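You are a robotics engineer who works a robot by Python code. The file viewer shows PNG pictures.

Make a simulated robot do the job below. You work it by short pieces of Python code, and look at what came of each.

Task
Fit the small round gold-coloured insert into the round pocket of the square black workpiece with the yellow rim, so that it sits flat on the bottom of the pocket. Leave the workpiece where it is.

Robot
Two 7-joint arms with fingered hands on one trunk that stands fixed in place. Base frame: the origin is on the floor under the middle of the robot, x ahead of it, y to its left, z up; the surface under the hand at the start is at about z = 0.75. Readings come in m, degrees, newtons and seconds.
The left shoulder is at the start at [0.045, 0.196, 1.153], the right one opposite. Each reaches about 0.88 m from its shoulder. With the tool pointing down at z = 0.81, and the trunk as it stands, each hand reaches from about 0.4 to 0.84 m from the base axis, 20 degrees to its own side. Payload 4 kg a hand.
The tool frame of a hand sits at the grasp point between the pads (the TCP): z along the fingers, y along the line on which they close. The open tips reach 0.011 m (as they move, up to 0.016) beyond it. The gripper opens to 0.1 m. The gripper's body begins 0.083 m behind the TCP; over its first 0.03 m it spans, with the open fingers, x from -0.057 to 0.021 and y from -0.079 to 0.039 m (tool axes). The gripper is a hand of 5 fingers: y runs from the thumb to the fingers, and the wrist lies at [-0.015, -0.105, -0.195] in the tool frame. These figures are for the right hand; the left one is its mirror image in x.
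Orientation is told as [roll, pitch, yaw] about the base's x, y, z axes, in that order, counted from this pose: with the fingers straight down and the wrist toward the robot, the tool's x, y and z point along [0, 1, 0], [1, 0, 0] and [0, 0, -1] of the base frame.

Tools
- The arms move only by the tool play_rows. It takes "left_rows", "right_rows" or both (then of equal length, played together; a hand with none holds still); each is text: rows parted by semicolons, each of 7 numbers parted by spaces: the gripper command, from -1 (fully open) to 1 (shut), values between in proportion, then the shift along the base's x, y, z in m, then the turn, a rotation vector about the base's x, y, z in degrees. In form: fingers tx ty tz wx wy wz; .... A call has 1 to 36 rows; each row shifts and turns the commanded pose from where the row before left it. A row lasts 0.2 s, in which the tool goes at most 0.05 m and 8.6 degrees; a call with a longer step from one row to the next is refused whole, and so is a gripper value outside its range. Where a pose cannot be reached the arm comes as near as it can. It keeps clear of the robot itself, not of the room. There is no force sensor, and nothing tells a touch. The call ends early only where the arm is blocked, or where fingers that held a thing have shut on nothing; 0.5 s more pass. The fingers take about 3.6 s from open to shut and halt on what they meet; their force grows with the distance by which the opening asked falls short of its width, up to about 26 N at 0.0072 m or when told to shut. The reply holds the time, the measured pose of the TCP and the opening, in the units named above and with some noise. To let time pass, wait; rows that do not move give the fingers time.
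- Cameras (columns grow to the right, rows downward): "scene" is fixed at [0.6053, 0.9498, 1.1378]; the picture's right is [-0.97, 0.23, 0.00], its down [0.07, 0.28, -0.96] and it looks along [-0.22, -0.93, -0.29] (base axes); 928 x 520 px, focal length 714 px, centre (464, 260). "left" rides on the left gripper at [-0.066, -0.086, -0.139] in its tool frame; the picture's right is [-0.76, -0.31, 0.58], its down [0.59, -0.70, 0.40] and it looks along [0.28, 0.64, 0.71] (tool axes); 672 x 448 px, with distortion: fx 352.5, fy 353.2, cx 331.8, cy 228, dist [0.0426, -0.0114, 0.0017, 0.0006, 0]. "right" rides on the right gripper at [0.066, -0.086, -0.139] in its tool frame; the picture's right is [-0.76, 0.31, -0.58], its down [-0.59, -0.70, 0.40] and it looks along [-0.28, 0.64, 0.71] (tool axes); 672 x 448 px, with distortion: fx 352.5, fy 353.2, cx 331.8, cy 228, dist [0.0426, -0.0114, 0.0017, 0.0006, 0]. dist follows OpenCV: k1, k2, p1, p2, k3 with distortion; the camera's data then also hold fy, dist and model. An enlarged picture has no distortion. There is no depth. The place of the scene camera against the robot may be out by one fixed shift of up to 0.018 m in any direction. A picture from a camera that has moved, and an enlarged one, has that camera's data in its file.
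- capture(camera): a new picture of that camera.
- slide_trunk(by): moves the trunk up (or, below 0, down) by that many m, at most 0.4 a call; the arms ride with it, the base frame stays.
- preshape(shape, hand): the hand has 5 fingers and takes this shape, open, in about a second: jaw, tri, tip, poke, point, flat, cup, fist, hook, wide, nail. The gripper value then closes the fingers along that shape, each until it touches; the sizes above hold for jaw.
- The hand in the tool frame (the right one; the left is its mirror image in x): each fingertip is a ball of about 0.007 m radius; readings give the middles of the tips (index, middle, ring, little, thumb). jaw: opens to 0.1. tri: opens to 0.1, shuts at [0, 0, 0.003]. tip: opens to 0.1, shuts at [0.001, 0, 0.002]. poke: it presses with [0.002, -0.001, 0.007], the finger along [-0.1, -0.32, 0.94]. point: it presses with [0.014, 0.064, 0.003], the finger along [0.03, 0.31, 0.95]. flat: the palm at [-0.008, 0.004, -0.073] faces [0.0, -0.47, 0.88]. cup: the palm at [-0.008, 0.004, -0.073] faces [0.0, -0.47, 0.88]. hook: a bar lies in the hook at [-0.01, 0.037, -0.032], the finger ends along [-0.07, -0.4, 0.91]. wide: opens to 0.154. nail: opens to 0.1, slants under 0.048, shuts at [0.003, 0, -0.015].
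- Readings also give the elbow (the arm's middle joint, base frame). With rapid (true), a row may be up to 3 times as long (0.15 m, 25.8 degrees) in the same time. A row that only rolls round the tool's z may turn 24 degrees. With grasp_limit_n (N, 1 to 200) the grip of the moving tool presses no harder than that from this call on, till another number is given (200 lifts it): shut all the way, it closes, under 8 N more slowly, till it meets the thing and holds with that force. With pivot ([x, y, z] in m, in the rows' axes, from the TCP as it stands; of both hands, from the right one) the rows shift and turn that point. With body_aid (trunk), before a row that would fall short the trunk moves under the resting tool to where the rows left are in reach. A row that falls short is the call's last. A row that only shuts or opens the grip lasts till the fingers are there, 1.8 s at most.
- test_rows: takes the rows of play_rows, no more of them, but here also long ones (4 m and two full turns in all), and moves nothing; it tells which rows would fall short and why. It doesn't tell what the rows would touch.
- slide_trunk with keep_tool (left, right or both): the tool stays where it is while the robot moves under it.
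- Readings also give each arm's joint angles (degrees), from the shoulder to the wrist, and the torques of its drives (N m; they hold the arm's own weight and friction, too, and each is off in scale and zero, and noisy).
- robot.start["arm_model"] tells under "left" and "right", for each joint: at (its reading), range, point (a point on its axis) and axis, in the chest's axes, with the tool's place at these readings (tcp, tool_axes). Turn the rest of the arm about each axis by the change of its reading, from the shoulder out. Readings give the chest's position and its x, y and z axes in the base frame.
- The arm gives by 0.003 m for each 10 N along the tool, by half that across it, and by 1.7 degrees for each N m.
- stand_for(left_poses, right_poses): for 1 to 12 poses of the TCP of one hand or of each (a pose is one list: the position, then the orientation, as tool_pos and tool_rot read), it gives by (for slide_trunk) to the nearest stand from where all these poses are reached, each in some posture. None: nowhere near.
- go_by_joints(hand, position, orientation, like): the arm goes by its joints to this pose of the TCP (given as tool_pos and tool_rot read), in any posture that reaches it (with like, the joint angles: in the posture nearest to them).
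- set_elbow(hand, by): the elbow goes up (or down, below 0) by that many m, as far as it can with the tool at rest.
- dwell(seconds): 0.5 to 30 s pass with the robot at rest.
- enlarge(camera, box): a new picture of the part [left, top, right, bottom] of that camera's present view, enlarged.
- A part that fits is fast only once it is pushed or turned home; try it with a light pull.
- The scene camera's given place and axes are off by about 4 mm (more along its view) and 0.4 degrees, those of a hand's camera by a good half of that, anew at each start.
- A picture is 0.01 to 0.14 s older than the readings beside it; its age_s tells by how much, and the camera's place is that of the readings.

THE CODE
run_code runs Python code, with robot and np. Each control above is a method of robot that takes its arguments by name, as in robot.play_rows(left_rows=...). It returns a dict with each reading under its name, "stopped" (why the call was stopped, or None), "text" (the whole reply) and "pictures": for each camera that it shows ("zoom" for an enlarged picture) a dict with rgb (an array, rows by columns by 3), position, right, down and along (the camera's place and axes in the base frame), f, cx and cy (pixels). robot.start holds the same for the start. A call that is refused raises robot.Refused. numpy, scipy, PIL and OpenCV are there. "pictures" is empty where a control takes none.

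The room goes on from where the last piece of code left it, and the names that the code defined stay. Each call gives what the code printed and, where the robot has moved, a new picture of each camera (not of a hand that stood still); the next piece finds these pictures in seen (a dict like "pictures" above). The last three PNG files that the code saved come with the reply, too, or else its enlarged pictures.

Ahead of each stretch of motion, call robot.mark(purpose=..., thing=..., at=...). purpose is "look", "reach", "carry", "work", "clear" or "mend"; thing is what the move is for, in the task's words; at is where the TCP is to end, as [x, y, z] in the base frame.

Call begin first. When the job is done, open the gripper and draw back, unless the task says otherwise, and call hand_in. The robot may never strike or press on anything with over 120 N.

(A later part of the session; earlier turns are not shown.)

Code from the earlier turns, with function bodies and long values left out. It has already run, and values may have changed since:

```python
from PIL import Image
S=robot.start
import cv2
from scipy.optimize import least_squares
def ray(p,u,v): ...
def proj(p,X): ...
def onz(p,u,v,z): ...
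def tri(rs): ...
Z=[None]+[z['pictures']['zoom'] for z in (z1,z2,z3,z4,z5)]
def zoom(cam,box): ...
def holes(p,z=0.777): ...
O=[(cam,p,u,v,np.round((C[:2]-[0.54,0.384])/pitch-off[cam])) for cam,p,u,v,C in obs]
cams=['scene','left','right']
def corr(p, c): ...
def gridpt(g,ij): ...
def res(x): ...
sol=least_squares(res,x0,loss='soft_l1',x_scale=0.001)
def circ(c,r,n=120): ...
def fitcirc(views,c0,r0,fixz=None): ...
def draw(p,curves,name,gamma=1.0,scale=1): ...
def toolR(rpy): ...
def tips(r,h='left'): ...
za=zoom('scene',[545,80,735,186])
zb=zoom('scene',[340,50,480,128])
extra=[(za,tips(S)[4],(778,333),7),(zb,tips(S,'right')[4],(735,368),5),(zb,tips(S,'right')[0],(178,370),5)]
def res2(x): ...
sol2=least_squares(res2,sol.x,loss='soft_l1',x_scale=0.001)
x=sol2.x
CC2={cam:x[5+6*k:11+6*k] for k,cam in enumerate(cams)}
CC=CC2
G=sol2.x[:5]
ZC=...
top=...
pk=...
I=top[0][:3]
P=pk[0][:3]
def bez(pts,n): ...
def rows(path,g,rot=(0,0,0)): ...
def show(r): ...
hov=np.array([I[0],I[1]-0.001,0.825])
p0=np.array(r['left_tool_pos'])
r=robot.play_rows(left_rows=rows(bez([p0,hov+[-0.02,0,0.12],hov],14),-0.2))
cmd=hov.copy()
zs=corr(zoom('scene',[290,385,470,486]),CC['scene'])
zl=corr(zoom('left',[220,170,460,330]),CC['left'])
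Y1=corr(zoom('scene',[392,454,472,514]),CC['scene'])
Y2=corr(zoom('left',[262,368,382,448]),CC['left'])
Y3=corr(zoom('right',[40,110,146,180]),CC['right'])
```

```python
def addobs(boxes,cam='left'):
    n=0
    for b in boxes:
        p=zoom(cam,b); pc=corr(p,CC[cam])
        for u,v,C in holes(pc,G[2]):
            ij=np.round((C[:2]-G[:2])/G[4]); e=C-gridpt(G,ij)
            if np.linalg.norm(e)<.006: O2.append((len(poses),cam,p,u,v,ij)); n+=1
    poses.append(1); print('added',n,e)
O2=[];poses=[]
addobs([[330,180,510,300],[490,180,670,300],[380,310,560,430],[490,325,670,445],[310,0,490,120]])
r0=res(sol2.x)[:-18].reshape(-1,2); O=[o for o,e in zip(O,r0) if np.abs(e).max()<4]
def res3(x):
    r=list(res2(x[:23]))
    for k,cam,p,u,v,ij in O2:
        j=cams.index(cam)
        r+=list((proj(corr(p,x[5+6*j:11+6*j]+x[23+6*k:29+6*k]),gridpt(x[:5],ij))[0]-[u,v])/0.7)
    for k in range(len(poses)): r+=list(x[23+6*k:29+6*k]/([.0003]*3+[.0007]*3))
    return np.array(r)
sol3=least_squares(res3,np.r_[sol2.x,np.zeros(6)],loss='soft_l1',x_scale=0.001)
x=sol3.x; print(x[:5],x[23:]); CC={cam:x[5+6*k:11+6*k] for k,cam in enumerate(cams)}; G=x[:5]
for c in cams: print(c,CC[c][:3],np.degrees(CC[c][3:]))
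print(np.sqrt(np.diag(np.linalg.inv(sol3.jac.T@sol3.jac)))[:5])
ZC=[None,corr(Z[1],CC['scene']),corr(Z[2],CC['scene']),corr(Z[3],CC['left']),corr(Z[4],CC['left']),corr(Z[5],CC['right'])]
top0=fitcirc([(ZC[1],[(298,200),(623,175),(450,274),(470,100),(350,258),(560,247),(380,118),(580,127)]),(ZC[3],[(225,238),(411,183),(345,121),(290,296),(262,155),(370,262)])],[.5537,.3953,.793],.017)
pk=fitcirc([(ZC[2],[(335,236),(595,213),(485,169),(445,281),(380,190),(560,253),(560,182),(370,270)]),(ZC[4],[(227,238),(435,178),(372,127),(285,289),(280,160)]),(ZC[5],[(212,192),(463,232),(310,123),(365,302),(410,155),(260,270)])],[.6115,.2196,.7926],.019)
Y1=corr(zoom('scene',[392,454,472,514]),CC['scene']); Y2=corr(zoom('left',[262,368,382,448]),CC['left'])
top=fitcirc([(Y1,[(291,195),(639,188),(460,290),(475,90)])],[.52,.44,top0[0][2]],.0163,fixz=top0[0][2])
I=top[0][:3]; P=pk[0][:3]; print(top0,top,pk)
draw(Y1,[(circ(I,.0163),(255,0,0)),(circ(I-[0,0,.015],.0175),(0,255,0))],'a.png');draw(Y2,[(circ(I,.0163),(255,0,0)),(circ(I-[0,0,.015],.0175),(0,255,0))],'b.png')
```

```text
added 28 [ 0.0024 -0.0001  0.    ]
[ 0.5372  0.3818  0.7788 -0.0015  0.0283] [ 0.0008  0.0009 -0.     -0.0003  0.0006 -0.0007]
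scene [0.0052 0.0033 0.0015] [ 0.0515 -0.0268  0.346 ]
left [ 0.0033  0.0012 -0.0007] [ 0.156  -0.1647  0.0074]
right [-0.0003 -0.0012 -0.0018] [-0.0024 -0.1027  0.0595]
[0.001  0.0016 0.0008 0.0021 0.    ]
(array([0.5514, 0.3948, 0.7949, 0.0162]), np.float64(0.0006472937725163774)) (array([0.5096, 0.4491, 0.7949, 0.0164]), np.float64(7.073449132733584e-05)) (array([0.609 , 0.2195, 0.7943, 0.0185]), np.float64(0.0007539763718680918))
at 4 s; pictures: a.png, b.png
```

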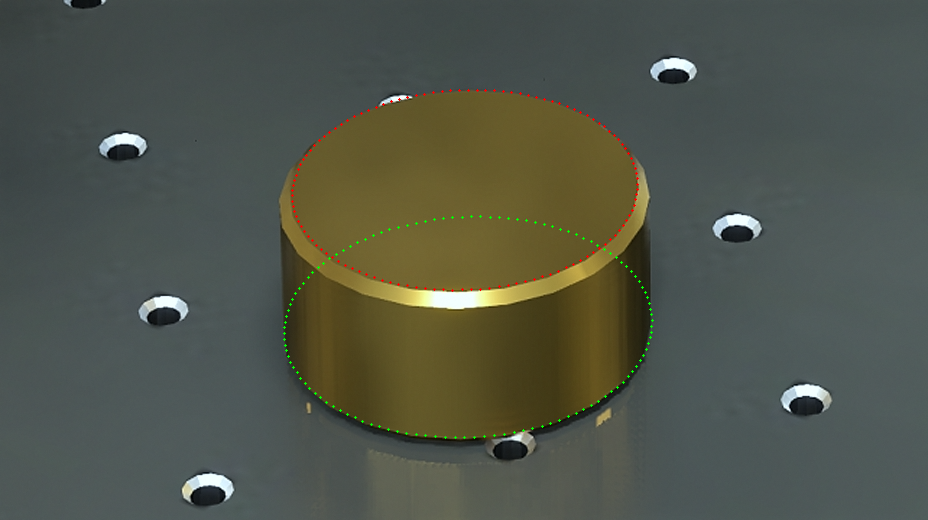

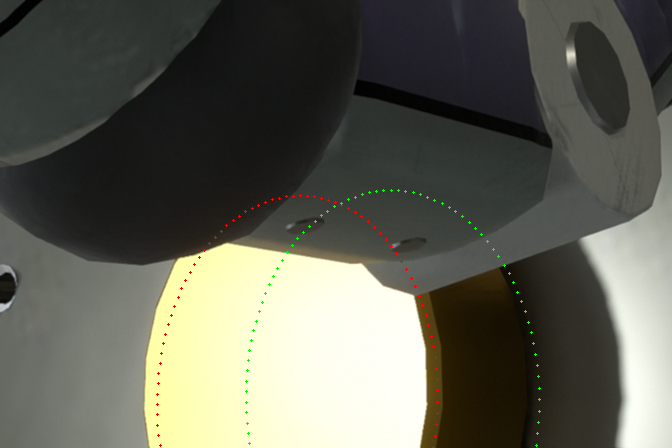

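```python
gp=np.array([I[0]+0.0005,I[1]+0.0003,0.7947])
robot.mark(purpose='reach',thing='gold-coloured insert',at=[float(v) for v in gp])
up=np.array([gp[0],gp[1],0.826])
path=bez([cmd,up,up,up,gp],11)
r=robot.play_rows(left_rows=rows(path,-0.2)); show(r); cmd=gp.copy(); print(cmd)
print(tips(r))
zs=corr(zoom('scene',[362,436,502,515]),CC['scene']); zl=corr(zoom('left',[200,200,500,400]),CC['left'])
draw(zs,[(circ(I,.0163),(255,0,0)),(tips(r),(0,255,0))],'a.png'); draw(zl,[(circ(I,.0163),(255,0,0)),(tips(r),(0,255,0))],'b.png')
print(proj(zs,tips(r)),proj(zl,tips(r)))
```

```text
stopped None
time 7.0
left_tool_pos [0.5085, 0.45, 0.7948]
left_tool_rot [-0.1, 0.0, -0.1]
left_finger_gap 0.0605
left_fingertips [[-0.0089, 0.0368, 0.004], [0.0086, 0.0375, 0.0029], [0.0237, -0.0165, -0.0416], [0.0341, -0.017, -0.0482], [0.0002, -0.0384, 0.0029]]
left_joint torques [11.26, 7.14, 6.75, -1.16, -0.12, 0.54, 0.0]
left_elbow [0.1643, 0.5176, 1.191]
chest position [0.026, 0.0001, 1.155]
[0.5101 0.4494 0.7947]
[[0.5453 0.441  0.7908]
 [0.546  0.4585 0.7919]
 [0.492  0.4738 0.8364]
 [0.4916 0.4842 0.8429]
 [0.4701 0.4503 0.7919]]
[[172.0896 292.7704]
 [184.8464 368.1734]
 [644.4677  52.4798]
 [668.4464  48.699 ]
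 [774.3423 243.1388]] [[291.806   76.5534]
 [236.2161 113.3522]
 [ 90.9059 301.624 ]
 [ 20.9221 327.4619]
 [372.155  386.9064]]
at 7 s; pictures: scene, left, a.png, b.png
```

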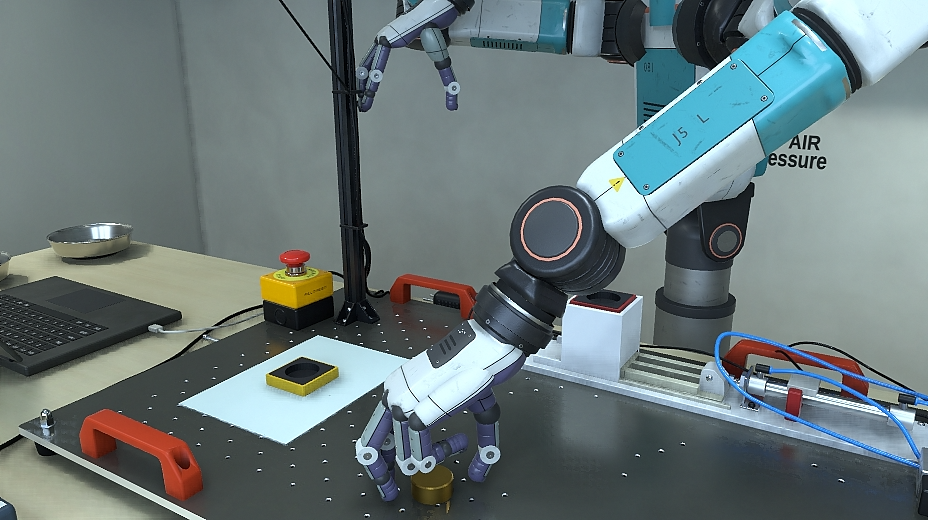

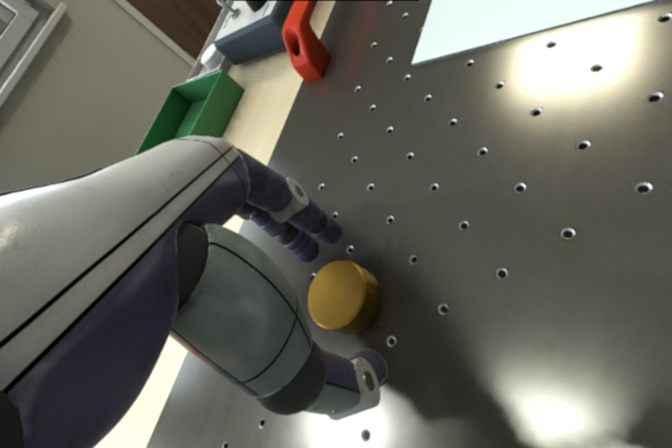

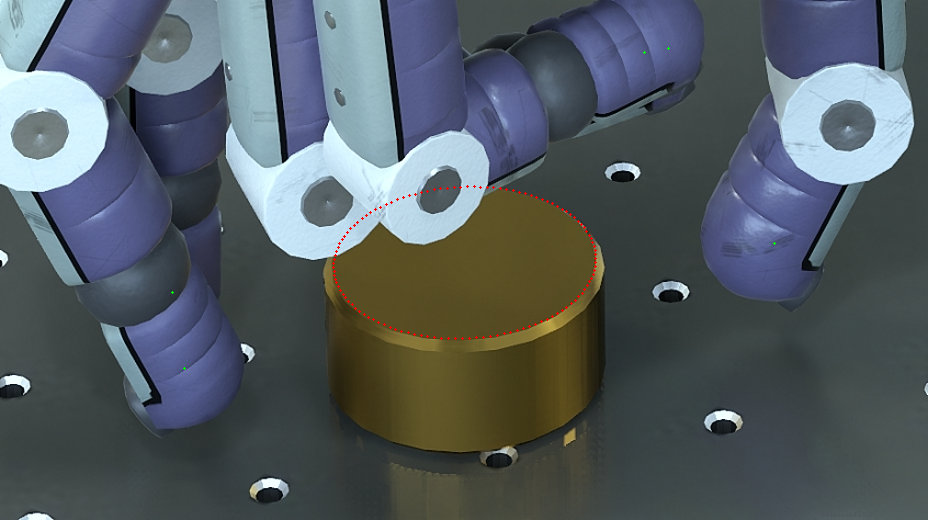

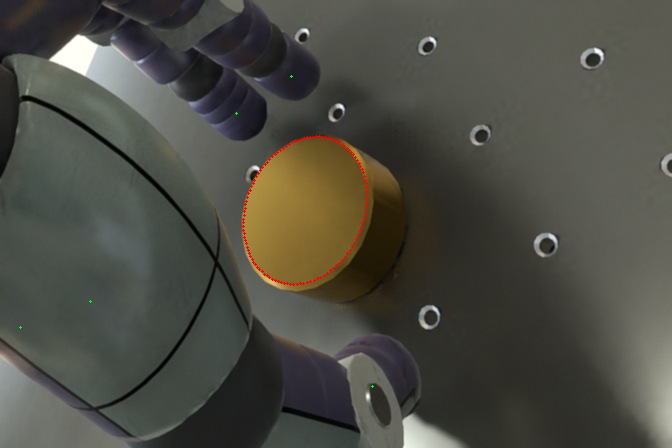

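```python
r=robot.play_rows(left_rows="1 0 0 0 0 0 0",grasp_limit_n=10); show(r)
print(tips(r))
zs=corr(zoom('scene',[362,436,502,515]),CC['scene']); zl=corr(zoom('left',[260,230,440,350]),CC['left'])
draw(zs,[(circ(I,.0163),(255,0,0)),(circ(I-[0,0,.015],.0175),(0,255,255)),(tips(r),(0,255,0))],'a.png'); draw(zl,[(circ(I,.0163),(255,0,0)),(circ(I-[0,0,.015],.0175),(0,255,255)),(tips(r),(0,255,0))],'b.png')
```

```text
stopped None
time 10.1
left_tool_pos [0.5086, 0.4501, 0.7947]
left_tool_rot [-0.1, 0.0, 0.0]
left_finger_gap 0.0279
left_fingertips [[-0.0087, 0.018, 0.0048], [0.0088, 0.0185, 0.0033], [0.0229, -0.0202, -0.0533], [0.0324, -0.0169, -0.0615], [-0.0007, -0.0243, 0.0034]]
left_joint torques [11.28, 7.58, 7.02, -1.45, -0.12, 0.59, 0.02]
left_elbow [0.1613, 0.5194, 1.191]
chest position [0.026, 0.0001, 1.155]
[[0.5266 0.4414 0.7899]
 [0.5271 0.4589 0.7914]
 [0.4884 0.4731 0.848 ]
 [0.4917 0.4826 0.8561]
 [0.4843 0.4494 0.7913]]
at 10 s; pictures: scene, left, a.png, b.png
```

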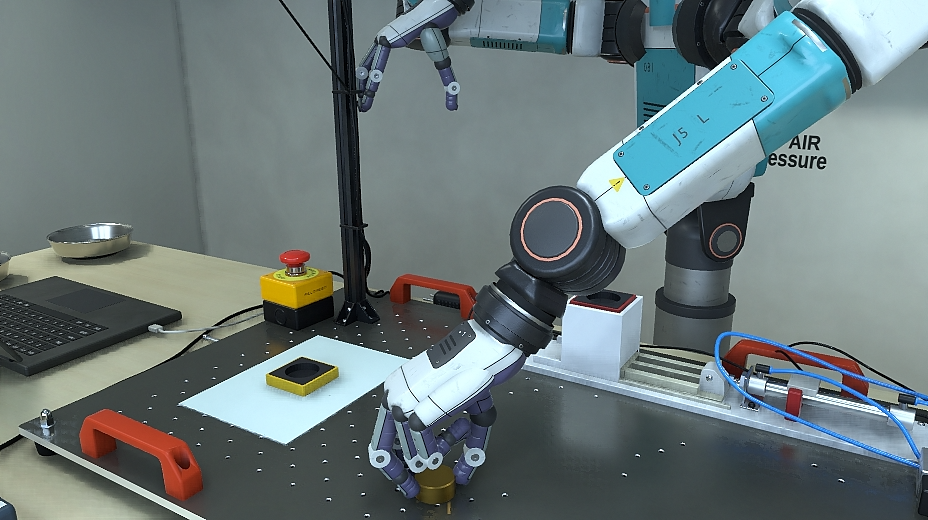

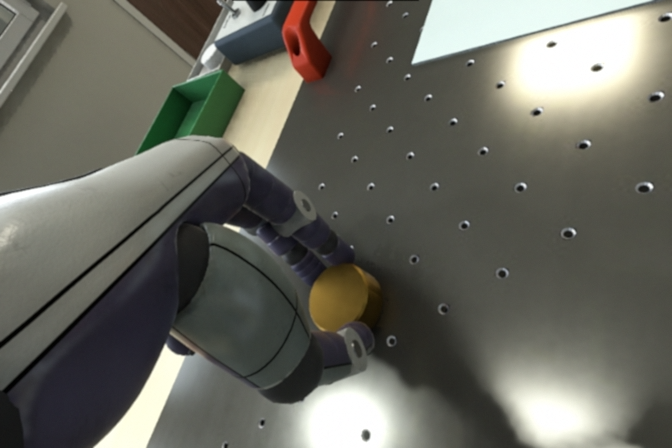

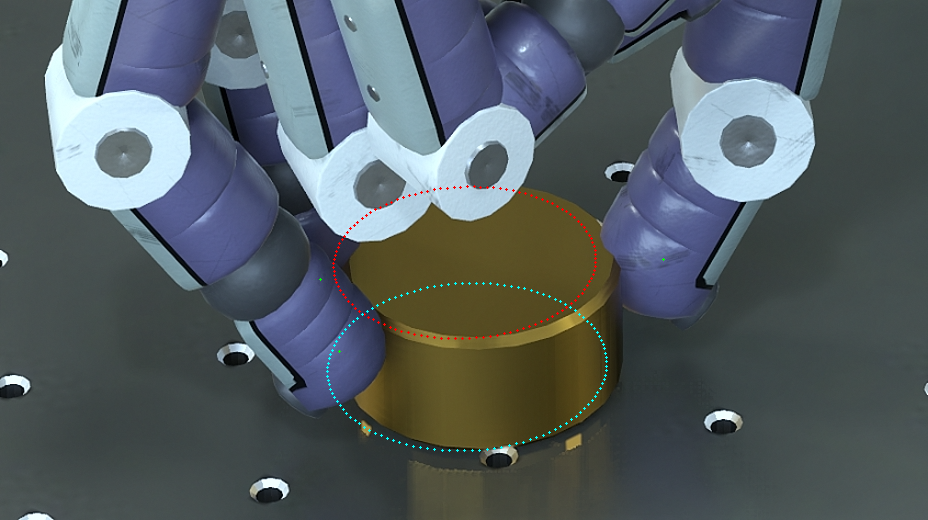

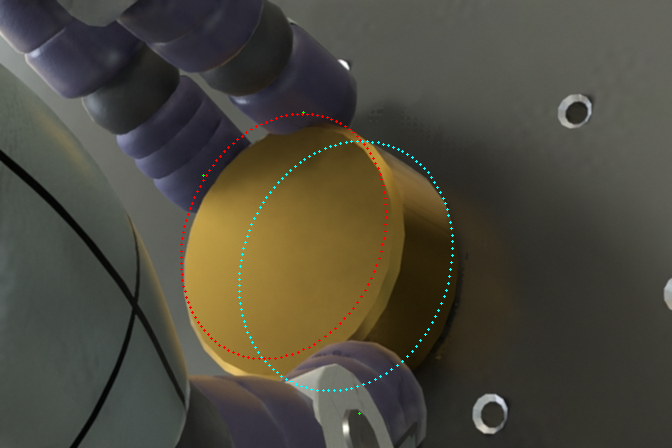

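```python
rg=r; zl_g=zl; zs_g=zs
hv=np.array([P[0]+0.001,P[1]+0.0005,0.8195])
robot.mark(purpose='carry',thing='gold-coloured insert',at=[float(v) for v in hv])
a=cmd+[0,0,0.06]; b=hv+[0,0,0.04]
path=bez([cmd,a,a,b,b,hv],18)
r=robot.play_rows(left_rows=rows(path,1)); show(r); cmd=hv.copy(); print(cmd)
print(tips(r))
Ih=np.array(r['left_tool_pos'])+[-0.001,-0.0007,0.0003]
zs=corr(zoom('scene',[252,332,352,402]),CC['scene']); zl=corr(zoom('left',[260,230,440,350]),CC['left']); zr=corr(zoom('right',[40,100,146,170]),CC['right'])
for p,n in ((zs,'a.png'),(zl,'b.png'),(zr,'c.png')):
    draw(p,[(circ(Ih,.0163,60),(255,0,0)),(circ(Ih-[0,0,.015],.0175,60),(0,255,255)),(circ(P,.0185,60),(0,255,0))],n,.6)
```

```text
stopped None
time 14.0
left_tool_pos [0.6076, 0.2202, 0.8209]
left_tool_rot [-0.1, 0.0, -0.1]
left_finger_gap 0.0251
left_fingertips [[-0.0087, 0.018, 0.0048], [0.0088, 0.0185, 0.0033], [0.0224, -0.0196, -0.0538], [0.0318, -0.0172, -0.0633], [-0.0007, -0.0243, 0.0034]]
left_joint torques [17.34, 1.61, 6.74, -2.13, -0.46, 0.05, 0.08]
left_elbow [0.3205, 0.3959, 1.2186]
chest position [0.0262, -0.0001, 1.1542]
[0.61   0.22   0.8195]
[[0.6256 0.2115 0.8161]
 [0.6261 0.229  0.8176]
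 [0.588  0.2427 0.8747]
 [0.5905 0.2521 0.8841]
 [0.5833 0.2195 0.8175]]
at 14 s; pictures: scene, left, a.png, b.png, c.png
```

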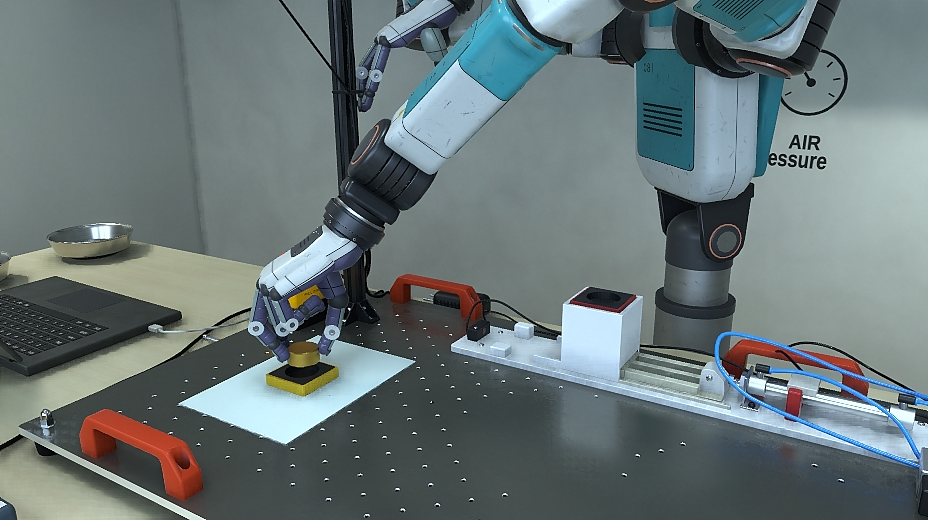

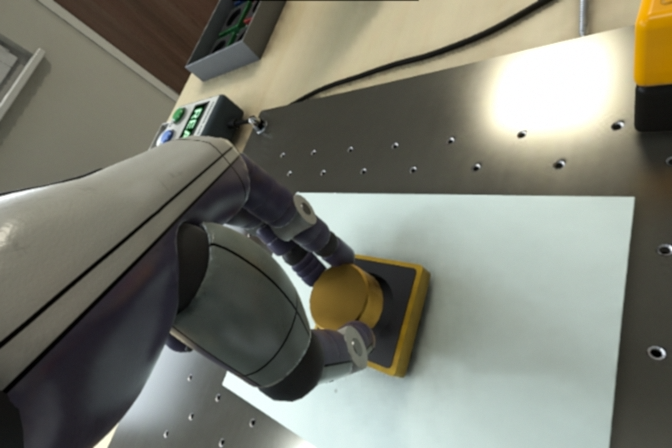

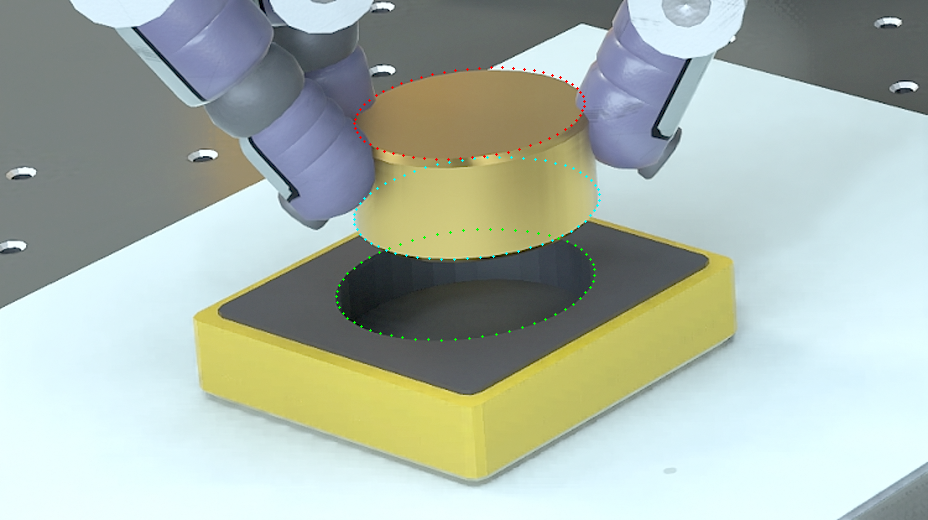

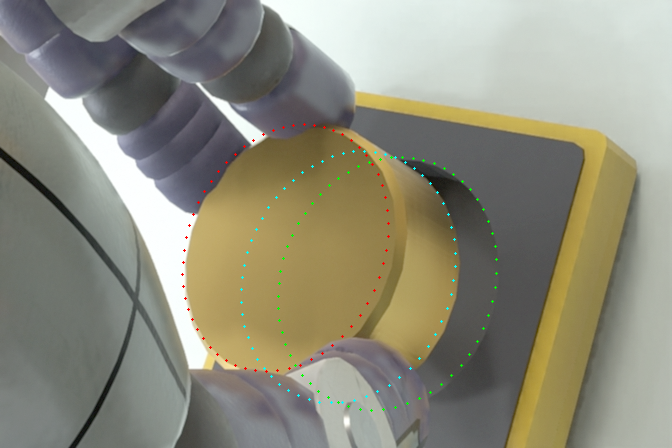

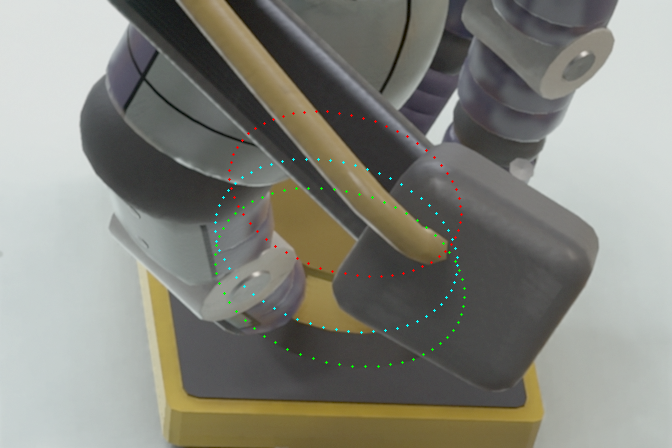

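```python
def ony(p,u,v,y):
    o,d=ray(p,u,v); return o+d*(y-o[1])/d[1]
print('middle nail',ony(zs,318,229,.230),'thumb nail',ony(zs,647,178,.2205),'insert bottom',Ih[2]-.016)
from scipy.ndimage import map_coordinates, gaussian_filter
def edgepts(p,c,rad,angs,w=9):
    im=gaussian_filter((p['rgb']/255.)**.6,(1.2,1.2,0)); out=[]
    for a in np.radians(angs):
        X=lambda a: c+rad*np.array([np.cos(a),np.sin(a),0])
        q=proj(p,X(a))[0]; t=proj(p,X(a+.01))[0]-q; t/=np.linalg.norm(t); n=np.array([t[1],-t[0]])
        s=np.arange(-w,w+.01,.25); prof=0
        for k in (-2,-1,0,1,2):
            Q=q+s[:,None]*n+k*t-.5
            prof=prof+np.array([map_coordinates(im[...,ch],[Q[:,1],Q[:,0]],order=3,prefilter=False) for ch in range(3)]).T
        g=np.linalg.norm(np.gradient(prof,axis=0),axis=1); out.append(q+s[np.argmax(g)]*n)
    return np.array(out)
def fitxy(p,pts,z,rad,c0):
    Q=np.array([onz(p,u,v,z)[:2] for u,v in pts])
    s=least_squares(lambda c:(np.linalg.norm(Q-c,axis=1)-rad)/1e-4,c0[:2],loss='soft_l1',x_scale=1e-3)
    return s.x,round(float(np.median(np.abs(s.fun))*.1),3)
e={}
for nm,p,c,rad,angs in [('S ins',zs,Ih-[0,0,.015],.0174,np.arange(20,170,5)),('S pk',zs,P,.0185,np.arange(-30,200,5)),('L ins',zl,Ih-[0,0,.015],.0174,np.arange(-145,-50,4)),('L pk',zl,P,.0185,np.arange(-120,-25,4)),('S top',zs,Ih,.0163,np.r_[-140:-50:5,55:130:5]),('L top',zl,Ih,.0163,np.r_[-140:-60:5,45:150:5])]:
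    e[nm]=edgepts(p,c,rad,angs); print(nm,fitxy(p,e[nm],c[2],rad,c))
for p,ks,n in ((zs,('S ins','S pk','S top'),'a.png'),(zl,('L ins','L pk','L top'),'b.png')):
    im=draw(p,[],n,.5,2)
    for k in ks:
        for u,v in e[k]: cv2.circle(im,(int(u*2),int(v*2)),1,(255,0,0),-1)
    Image.fromarray(im).save(n)
```

```text
middle nail [0.6288 0.23   0.81  ] thumb nail [0.5821 0.2205 0.8085] insert bottom 0.8051999999999999
S ins (array([0.6065, 0.2196]), 0.065)
S pk (array([0.6091, 0.2197]), 0.029)
L ins (array([0.6057, 0.2192]), 0.031)
L pk (array([0.6085, 0.2195]), 0.034)
S top (array([0.6067, 0.2203]), 0.734)
L top (array([0.6057, 0.2191]), 0.243)
at 14 s; pictures: a.png, b.png
```

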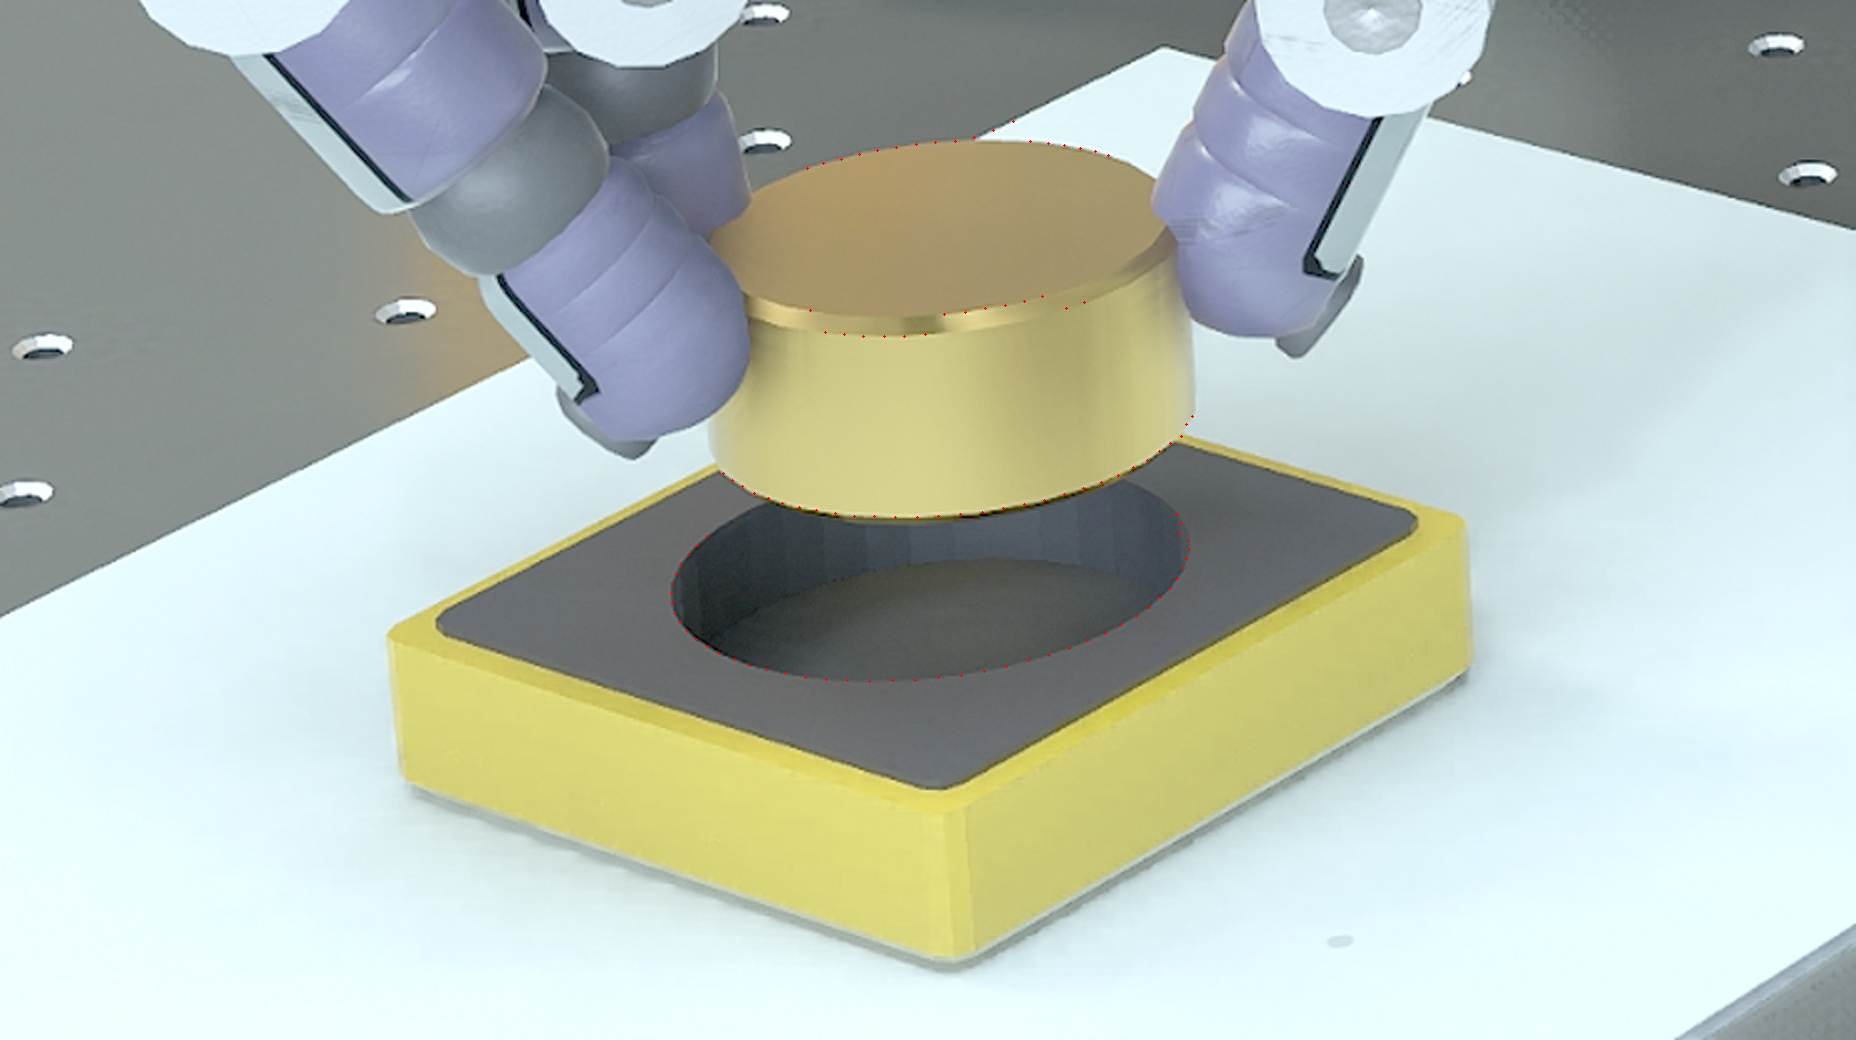

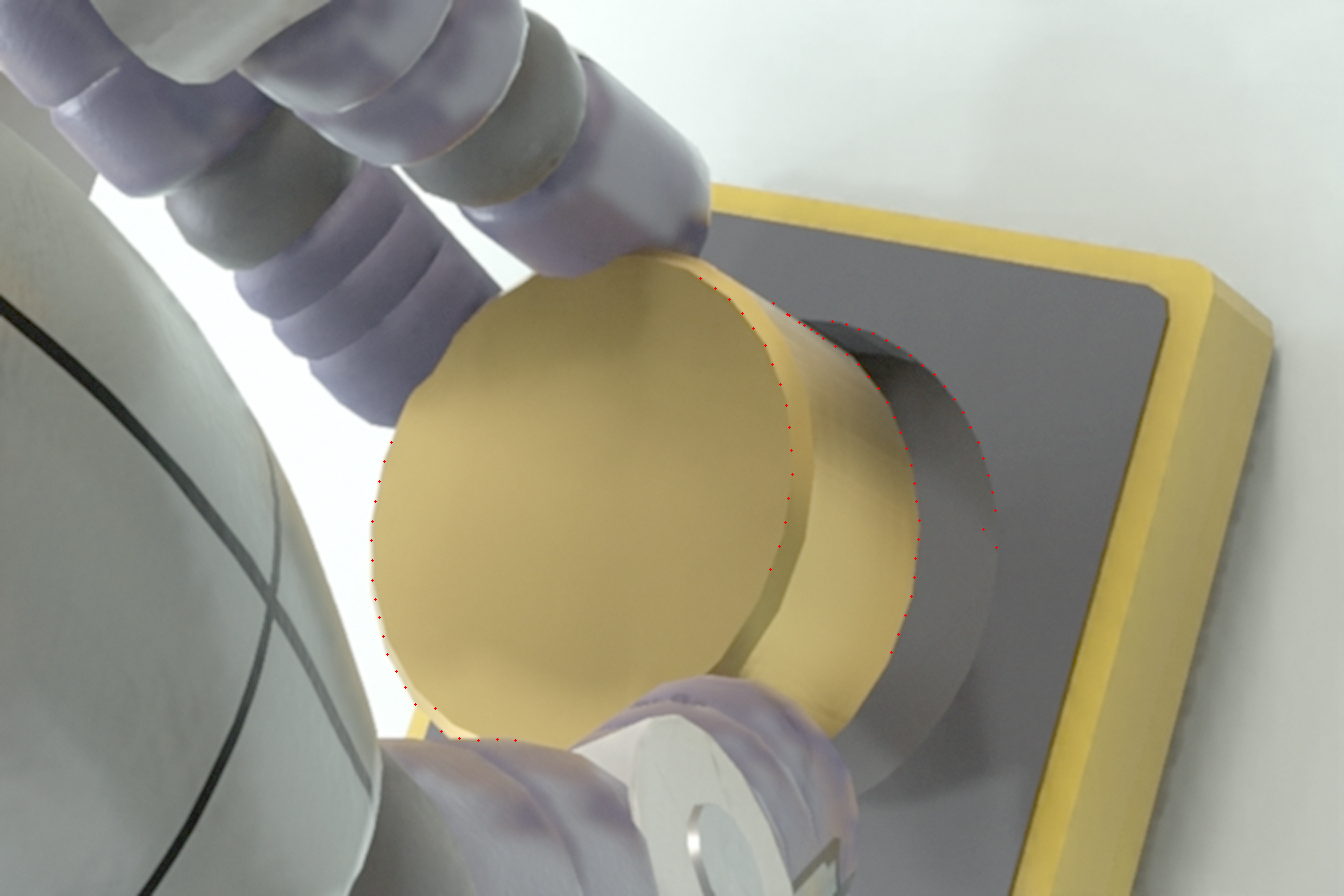

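```python
d=np.array([0.0026,0.0002,-0.009])
robot.mark(purpose='carry',thing='gold-coloured insert',at=[float(v) for v in np.array(r['left_tool_pos'])+d])
path=bez([cmd,cmd+[d[0],d[1],-0.002],cmd+d],4)
r=robot.play_rows(left_rows=rows(path,1)); show(r); cmd=cmd+d; print(cmd)
def measure(r):
    global zs,zl,Ih
    Ih=np.array(r['left_tool_pos'])+[-0.001,-0.0007,0.0003]
    zs=corr(zoom('scene',[252,332,352,402]),CC['scene']); zl=corr(zoom('left',[260,230,440,350]),CC['left'])
    e={}
    for nm,p,c,rad,angs in [('S ins',zs,Ih-[0,0,.015],.0174,np.arange(20,170,5)),('S pk',zs,P,.0185,np.arange(10,170,5)),('L ins',zl,Ih-[0.0008,0.0003,.015],.0174,np.arange(-145,-50,4)),('L pk',zl,P-[.0005,0,0],.0185,np.arange(-120,-45,4))]:
        e[nm]=edgepts(p,c,rad,angs,5); print(nm,fitxy(p,e[nm],c[2],rad,c))
    for p,ks,n in ((zs,('S ins','S pk'),'a.png'),(zl,('L ins','L pk'),'b.png')):
        im=draw(p,[],n,.5,2)
        for k in ks:
            for u,v in e[k]: cv2.circle(im,(int(u*2),int(v*2)),1,(255,0,0),-1)
        Image.fromarray(im).save(n)
measure(r)
```

```text
stopped None
time 15.2
left_tool_pos [0.6108, 0.2196, 0.8111]
left_tool_rot [-0.1, 0.0, -0.1]
left_finger_gap 0.0251
left_fingertips [[-0.0087, 0.018, 0.0048], [0.0088, 0.0185, 0.0033], [0.0224, -0.0196, -0.0538], [0.0318, -0.0172, -0.0633], [-0.0007, -0.0243, 0.0034]]
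left_joint torques [17.66, 2.08, 6.37, -2.65, -0.38, -0.03, 0.08]
left_elbow [0.3238, 0.3874, 1.2235]
chest position [0.026, -0.0002, 1.155]
[0.6126 0.2202 0.8105]
S ins (array([0.6092, 0.2178]), 0.09)
S pk (array([0.6091, 0.2197]), 0.022)
L ins (array([0.6079, 0.2188]), 0.072)
L pk (array([0.6075, 0.219 ]), 0.067)
at 15 s; pictures: scene, left, a.png, b.png
```

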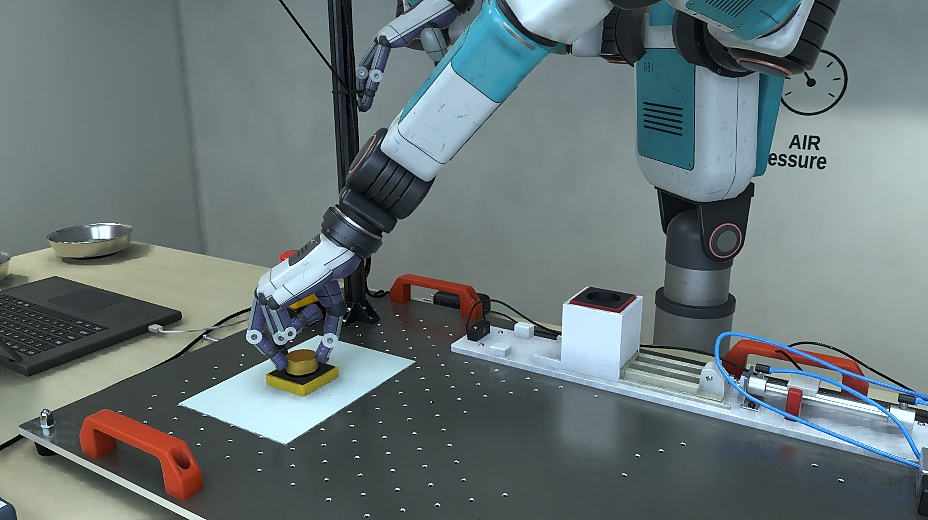

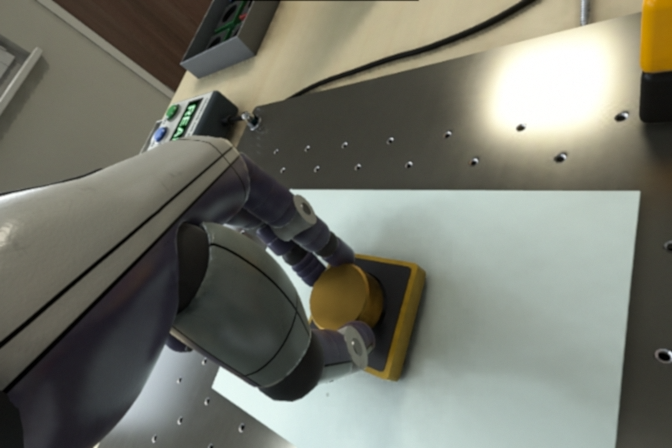

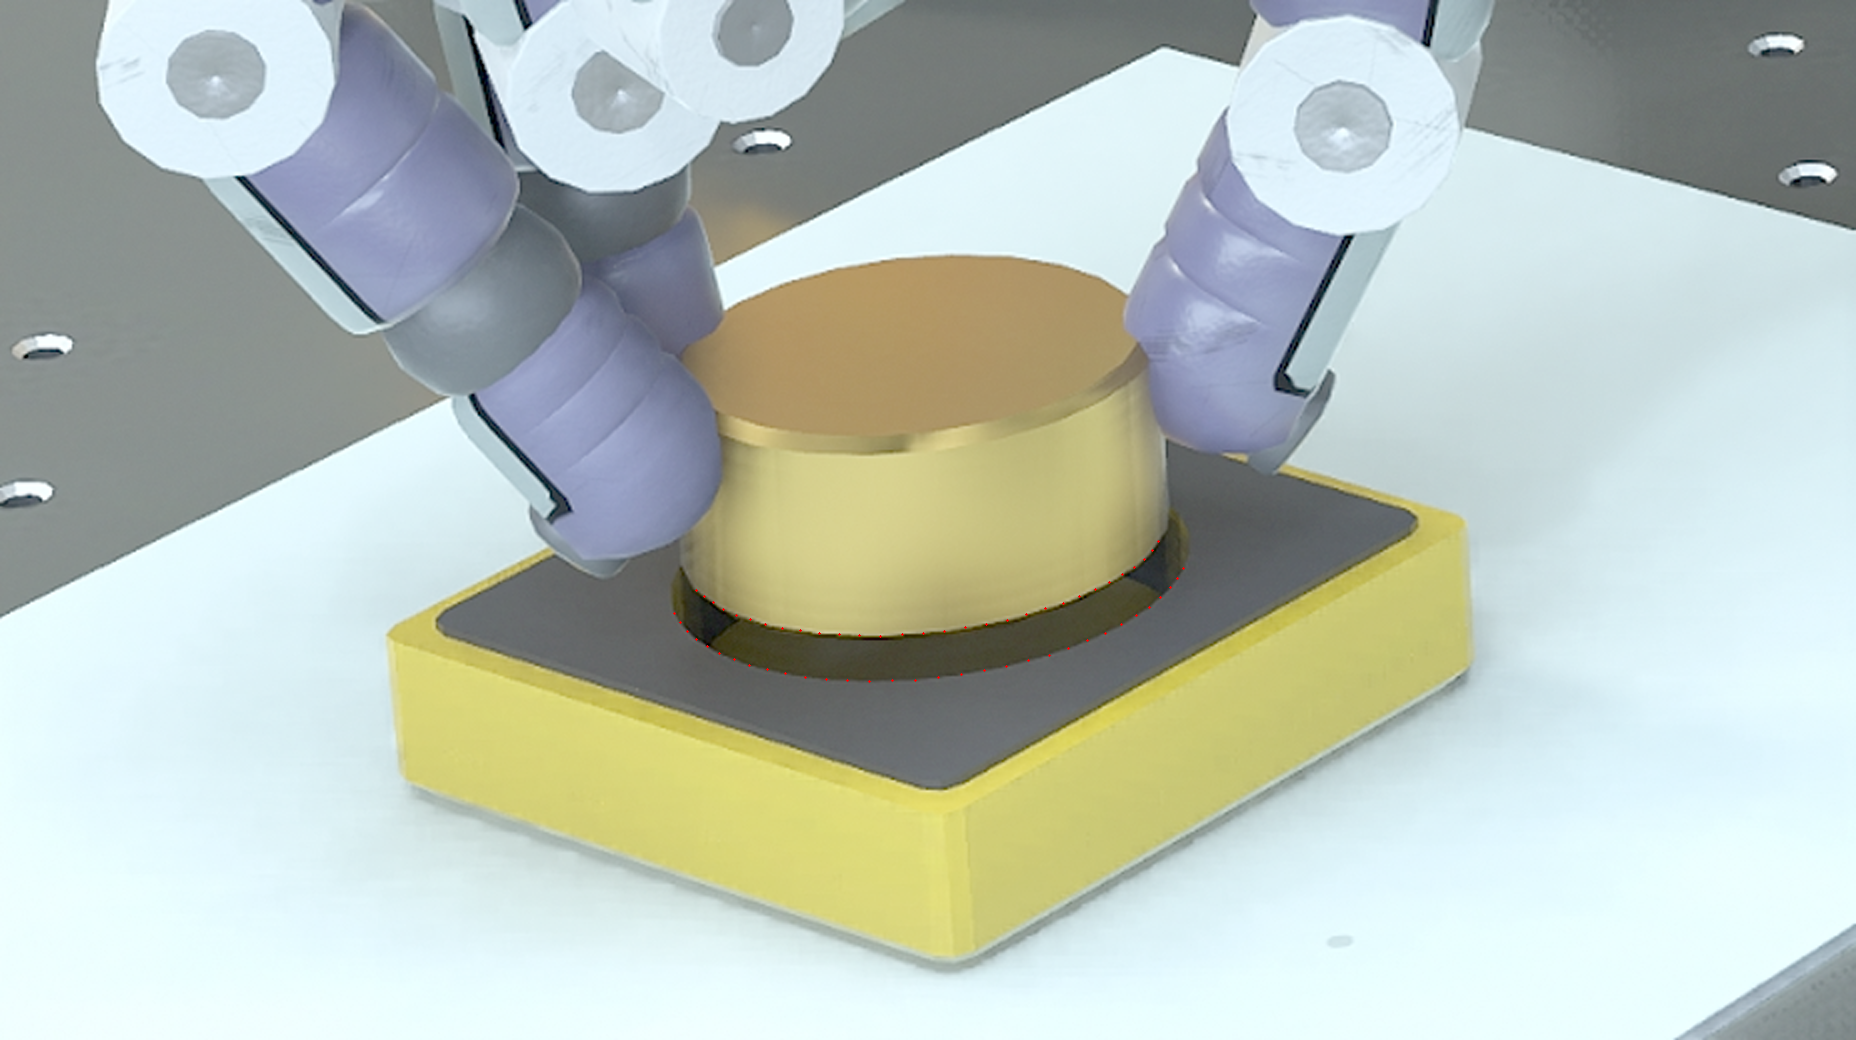

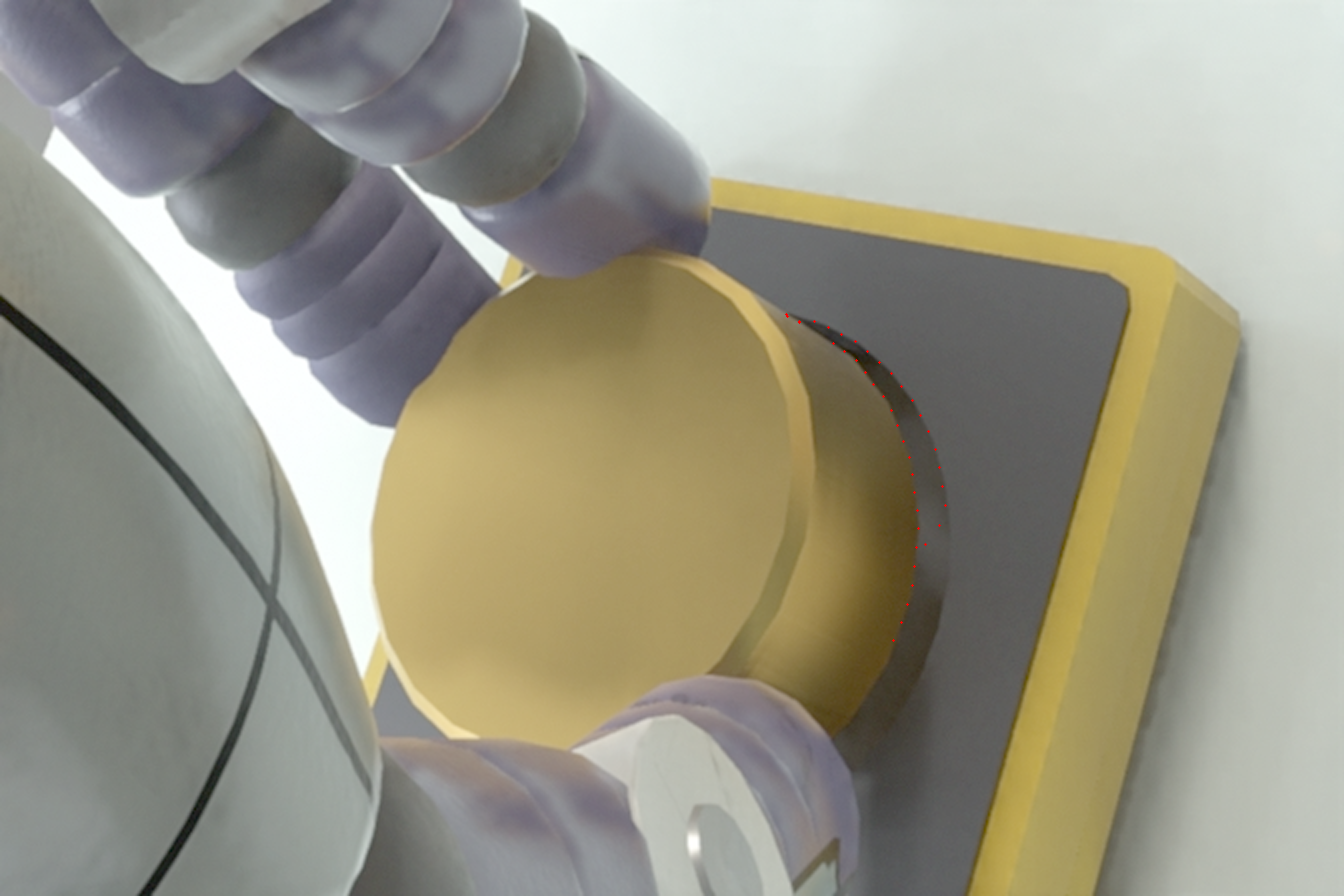

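```python
d=np.array([-0.0001,0.0004,-0.005])
robot.mark(purpose='carry',thing='gold-coloured insert',at=[float(v) for v in np.array(r['left_tool_pos'])+d])
path=bez([cmd,cmd+[d[0],d[1],-0.001],cmd+d],4)
r=robot.play_rows(left_rows=rows(path,1)); show(r); cmd=cmd+d; print(cmd)
def measure2(r,Ic=None):
    global zs,zl,Ih
    Ih=np.array(r['left_tool_pos'])+[-0.0013,-0.0005,0.0006] if Ic is None else Ic
    zs=corr(zoom('scene',[252,332,352,402]),CC['scene']); zl=corr(zoom('left',[260,230,440,350]),CC['left'])
    for p,n in ((zs,'a.png'),(zl,'b.png')):
        draw(p,[(circ(Ih,.0163,60),(255,0,0)),(circ(P,.0185,60),(0,255,0))],n,.55,2)
measure2(r); print(Ih)
```

```text
stopped None
time 16.4
left_tool_pos [0.6118, 0.2204, 0.8057]
left_tool_rot [-0.1, 0.0, 0.0]
left_finger_gap 0.0249
left_fingertips [[-0.0094, 0.0183, 0.0042], [0.0098, 0.0204, 0.0044], [0.0224, -0.0196, -0.0538], [0.0318, -0.0172, -0.0633], [0.0008, -0.0231, 0.0032]]
left_joint torques [17.59, 1.83, 6.47, -2.66, -0.42, -0.02, 0.07]
left_elbow [0.3268, 0.3843, 1.2195]
chest position [0.0261, 0.0002, 1.1547]
[0.6125 0.2206 0.8055]
[0.6105 0.2199 0.8063]
at 16 s; pictures: scene, left, a.png, b.png
```

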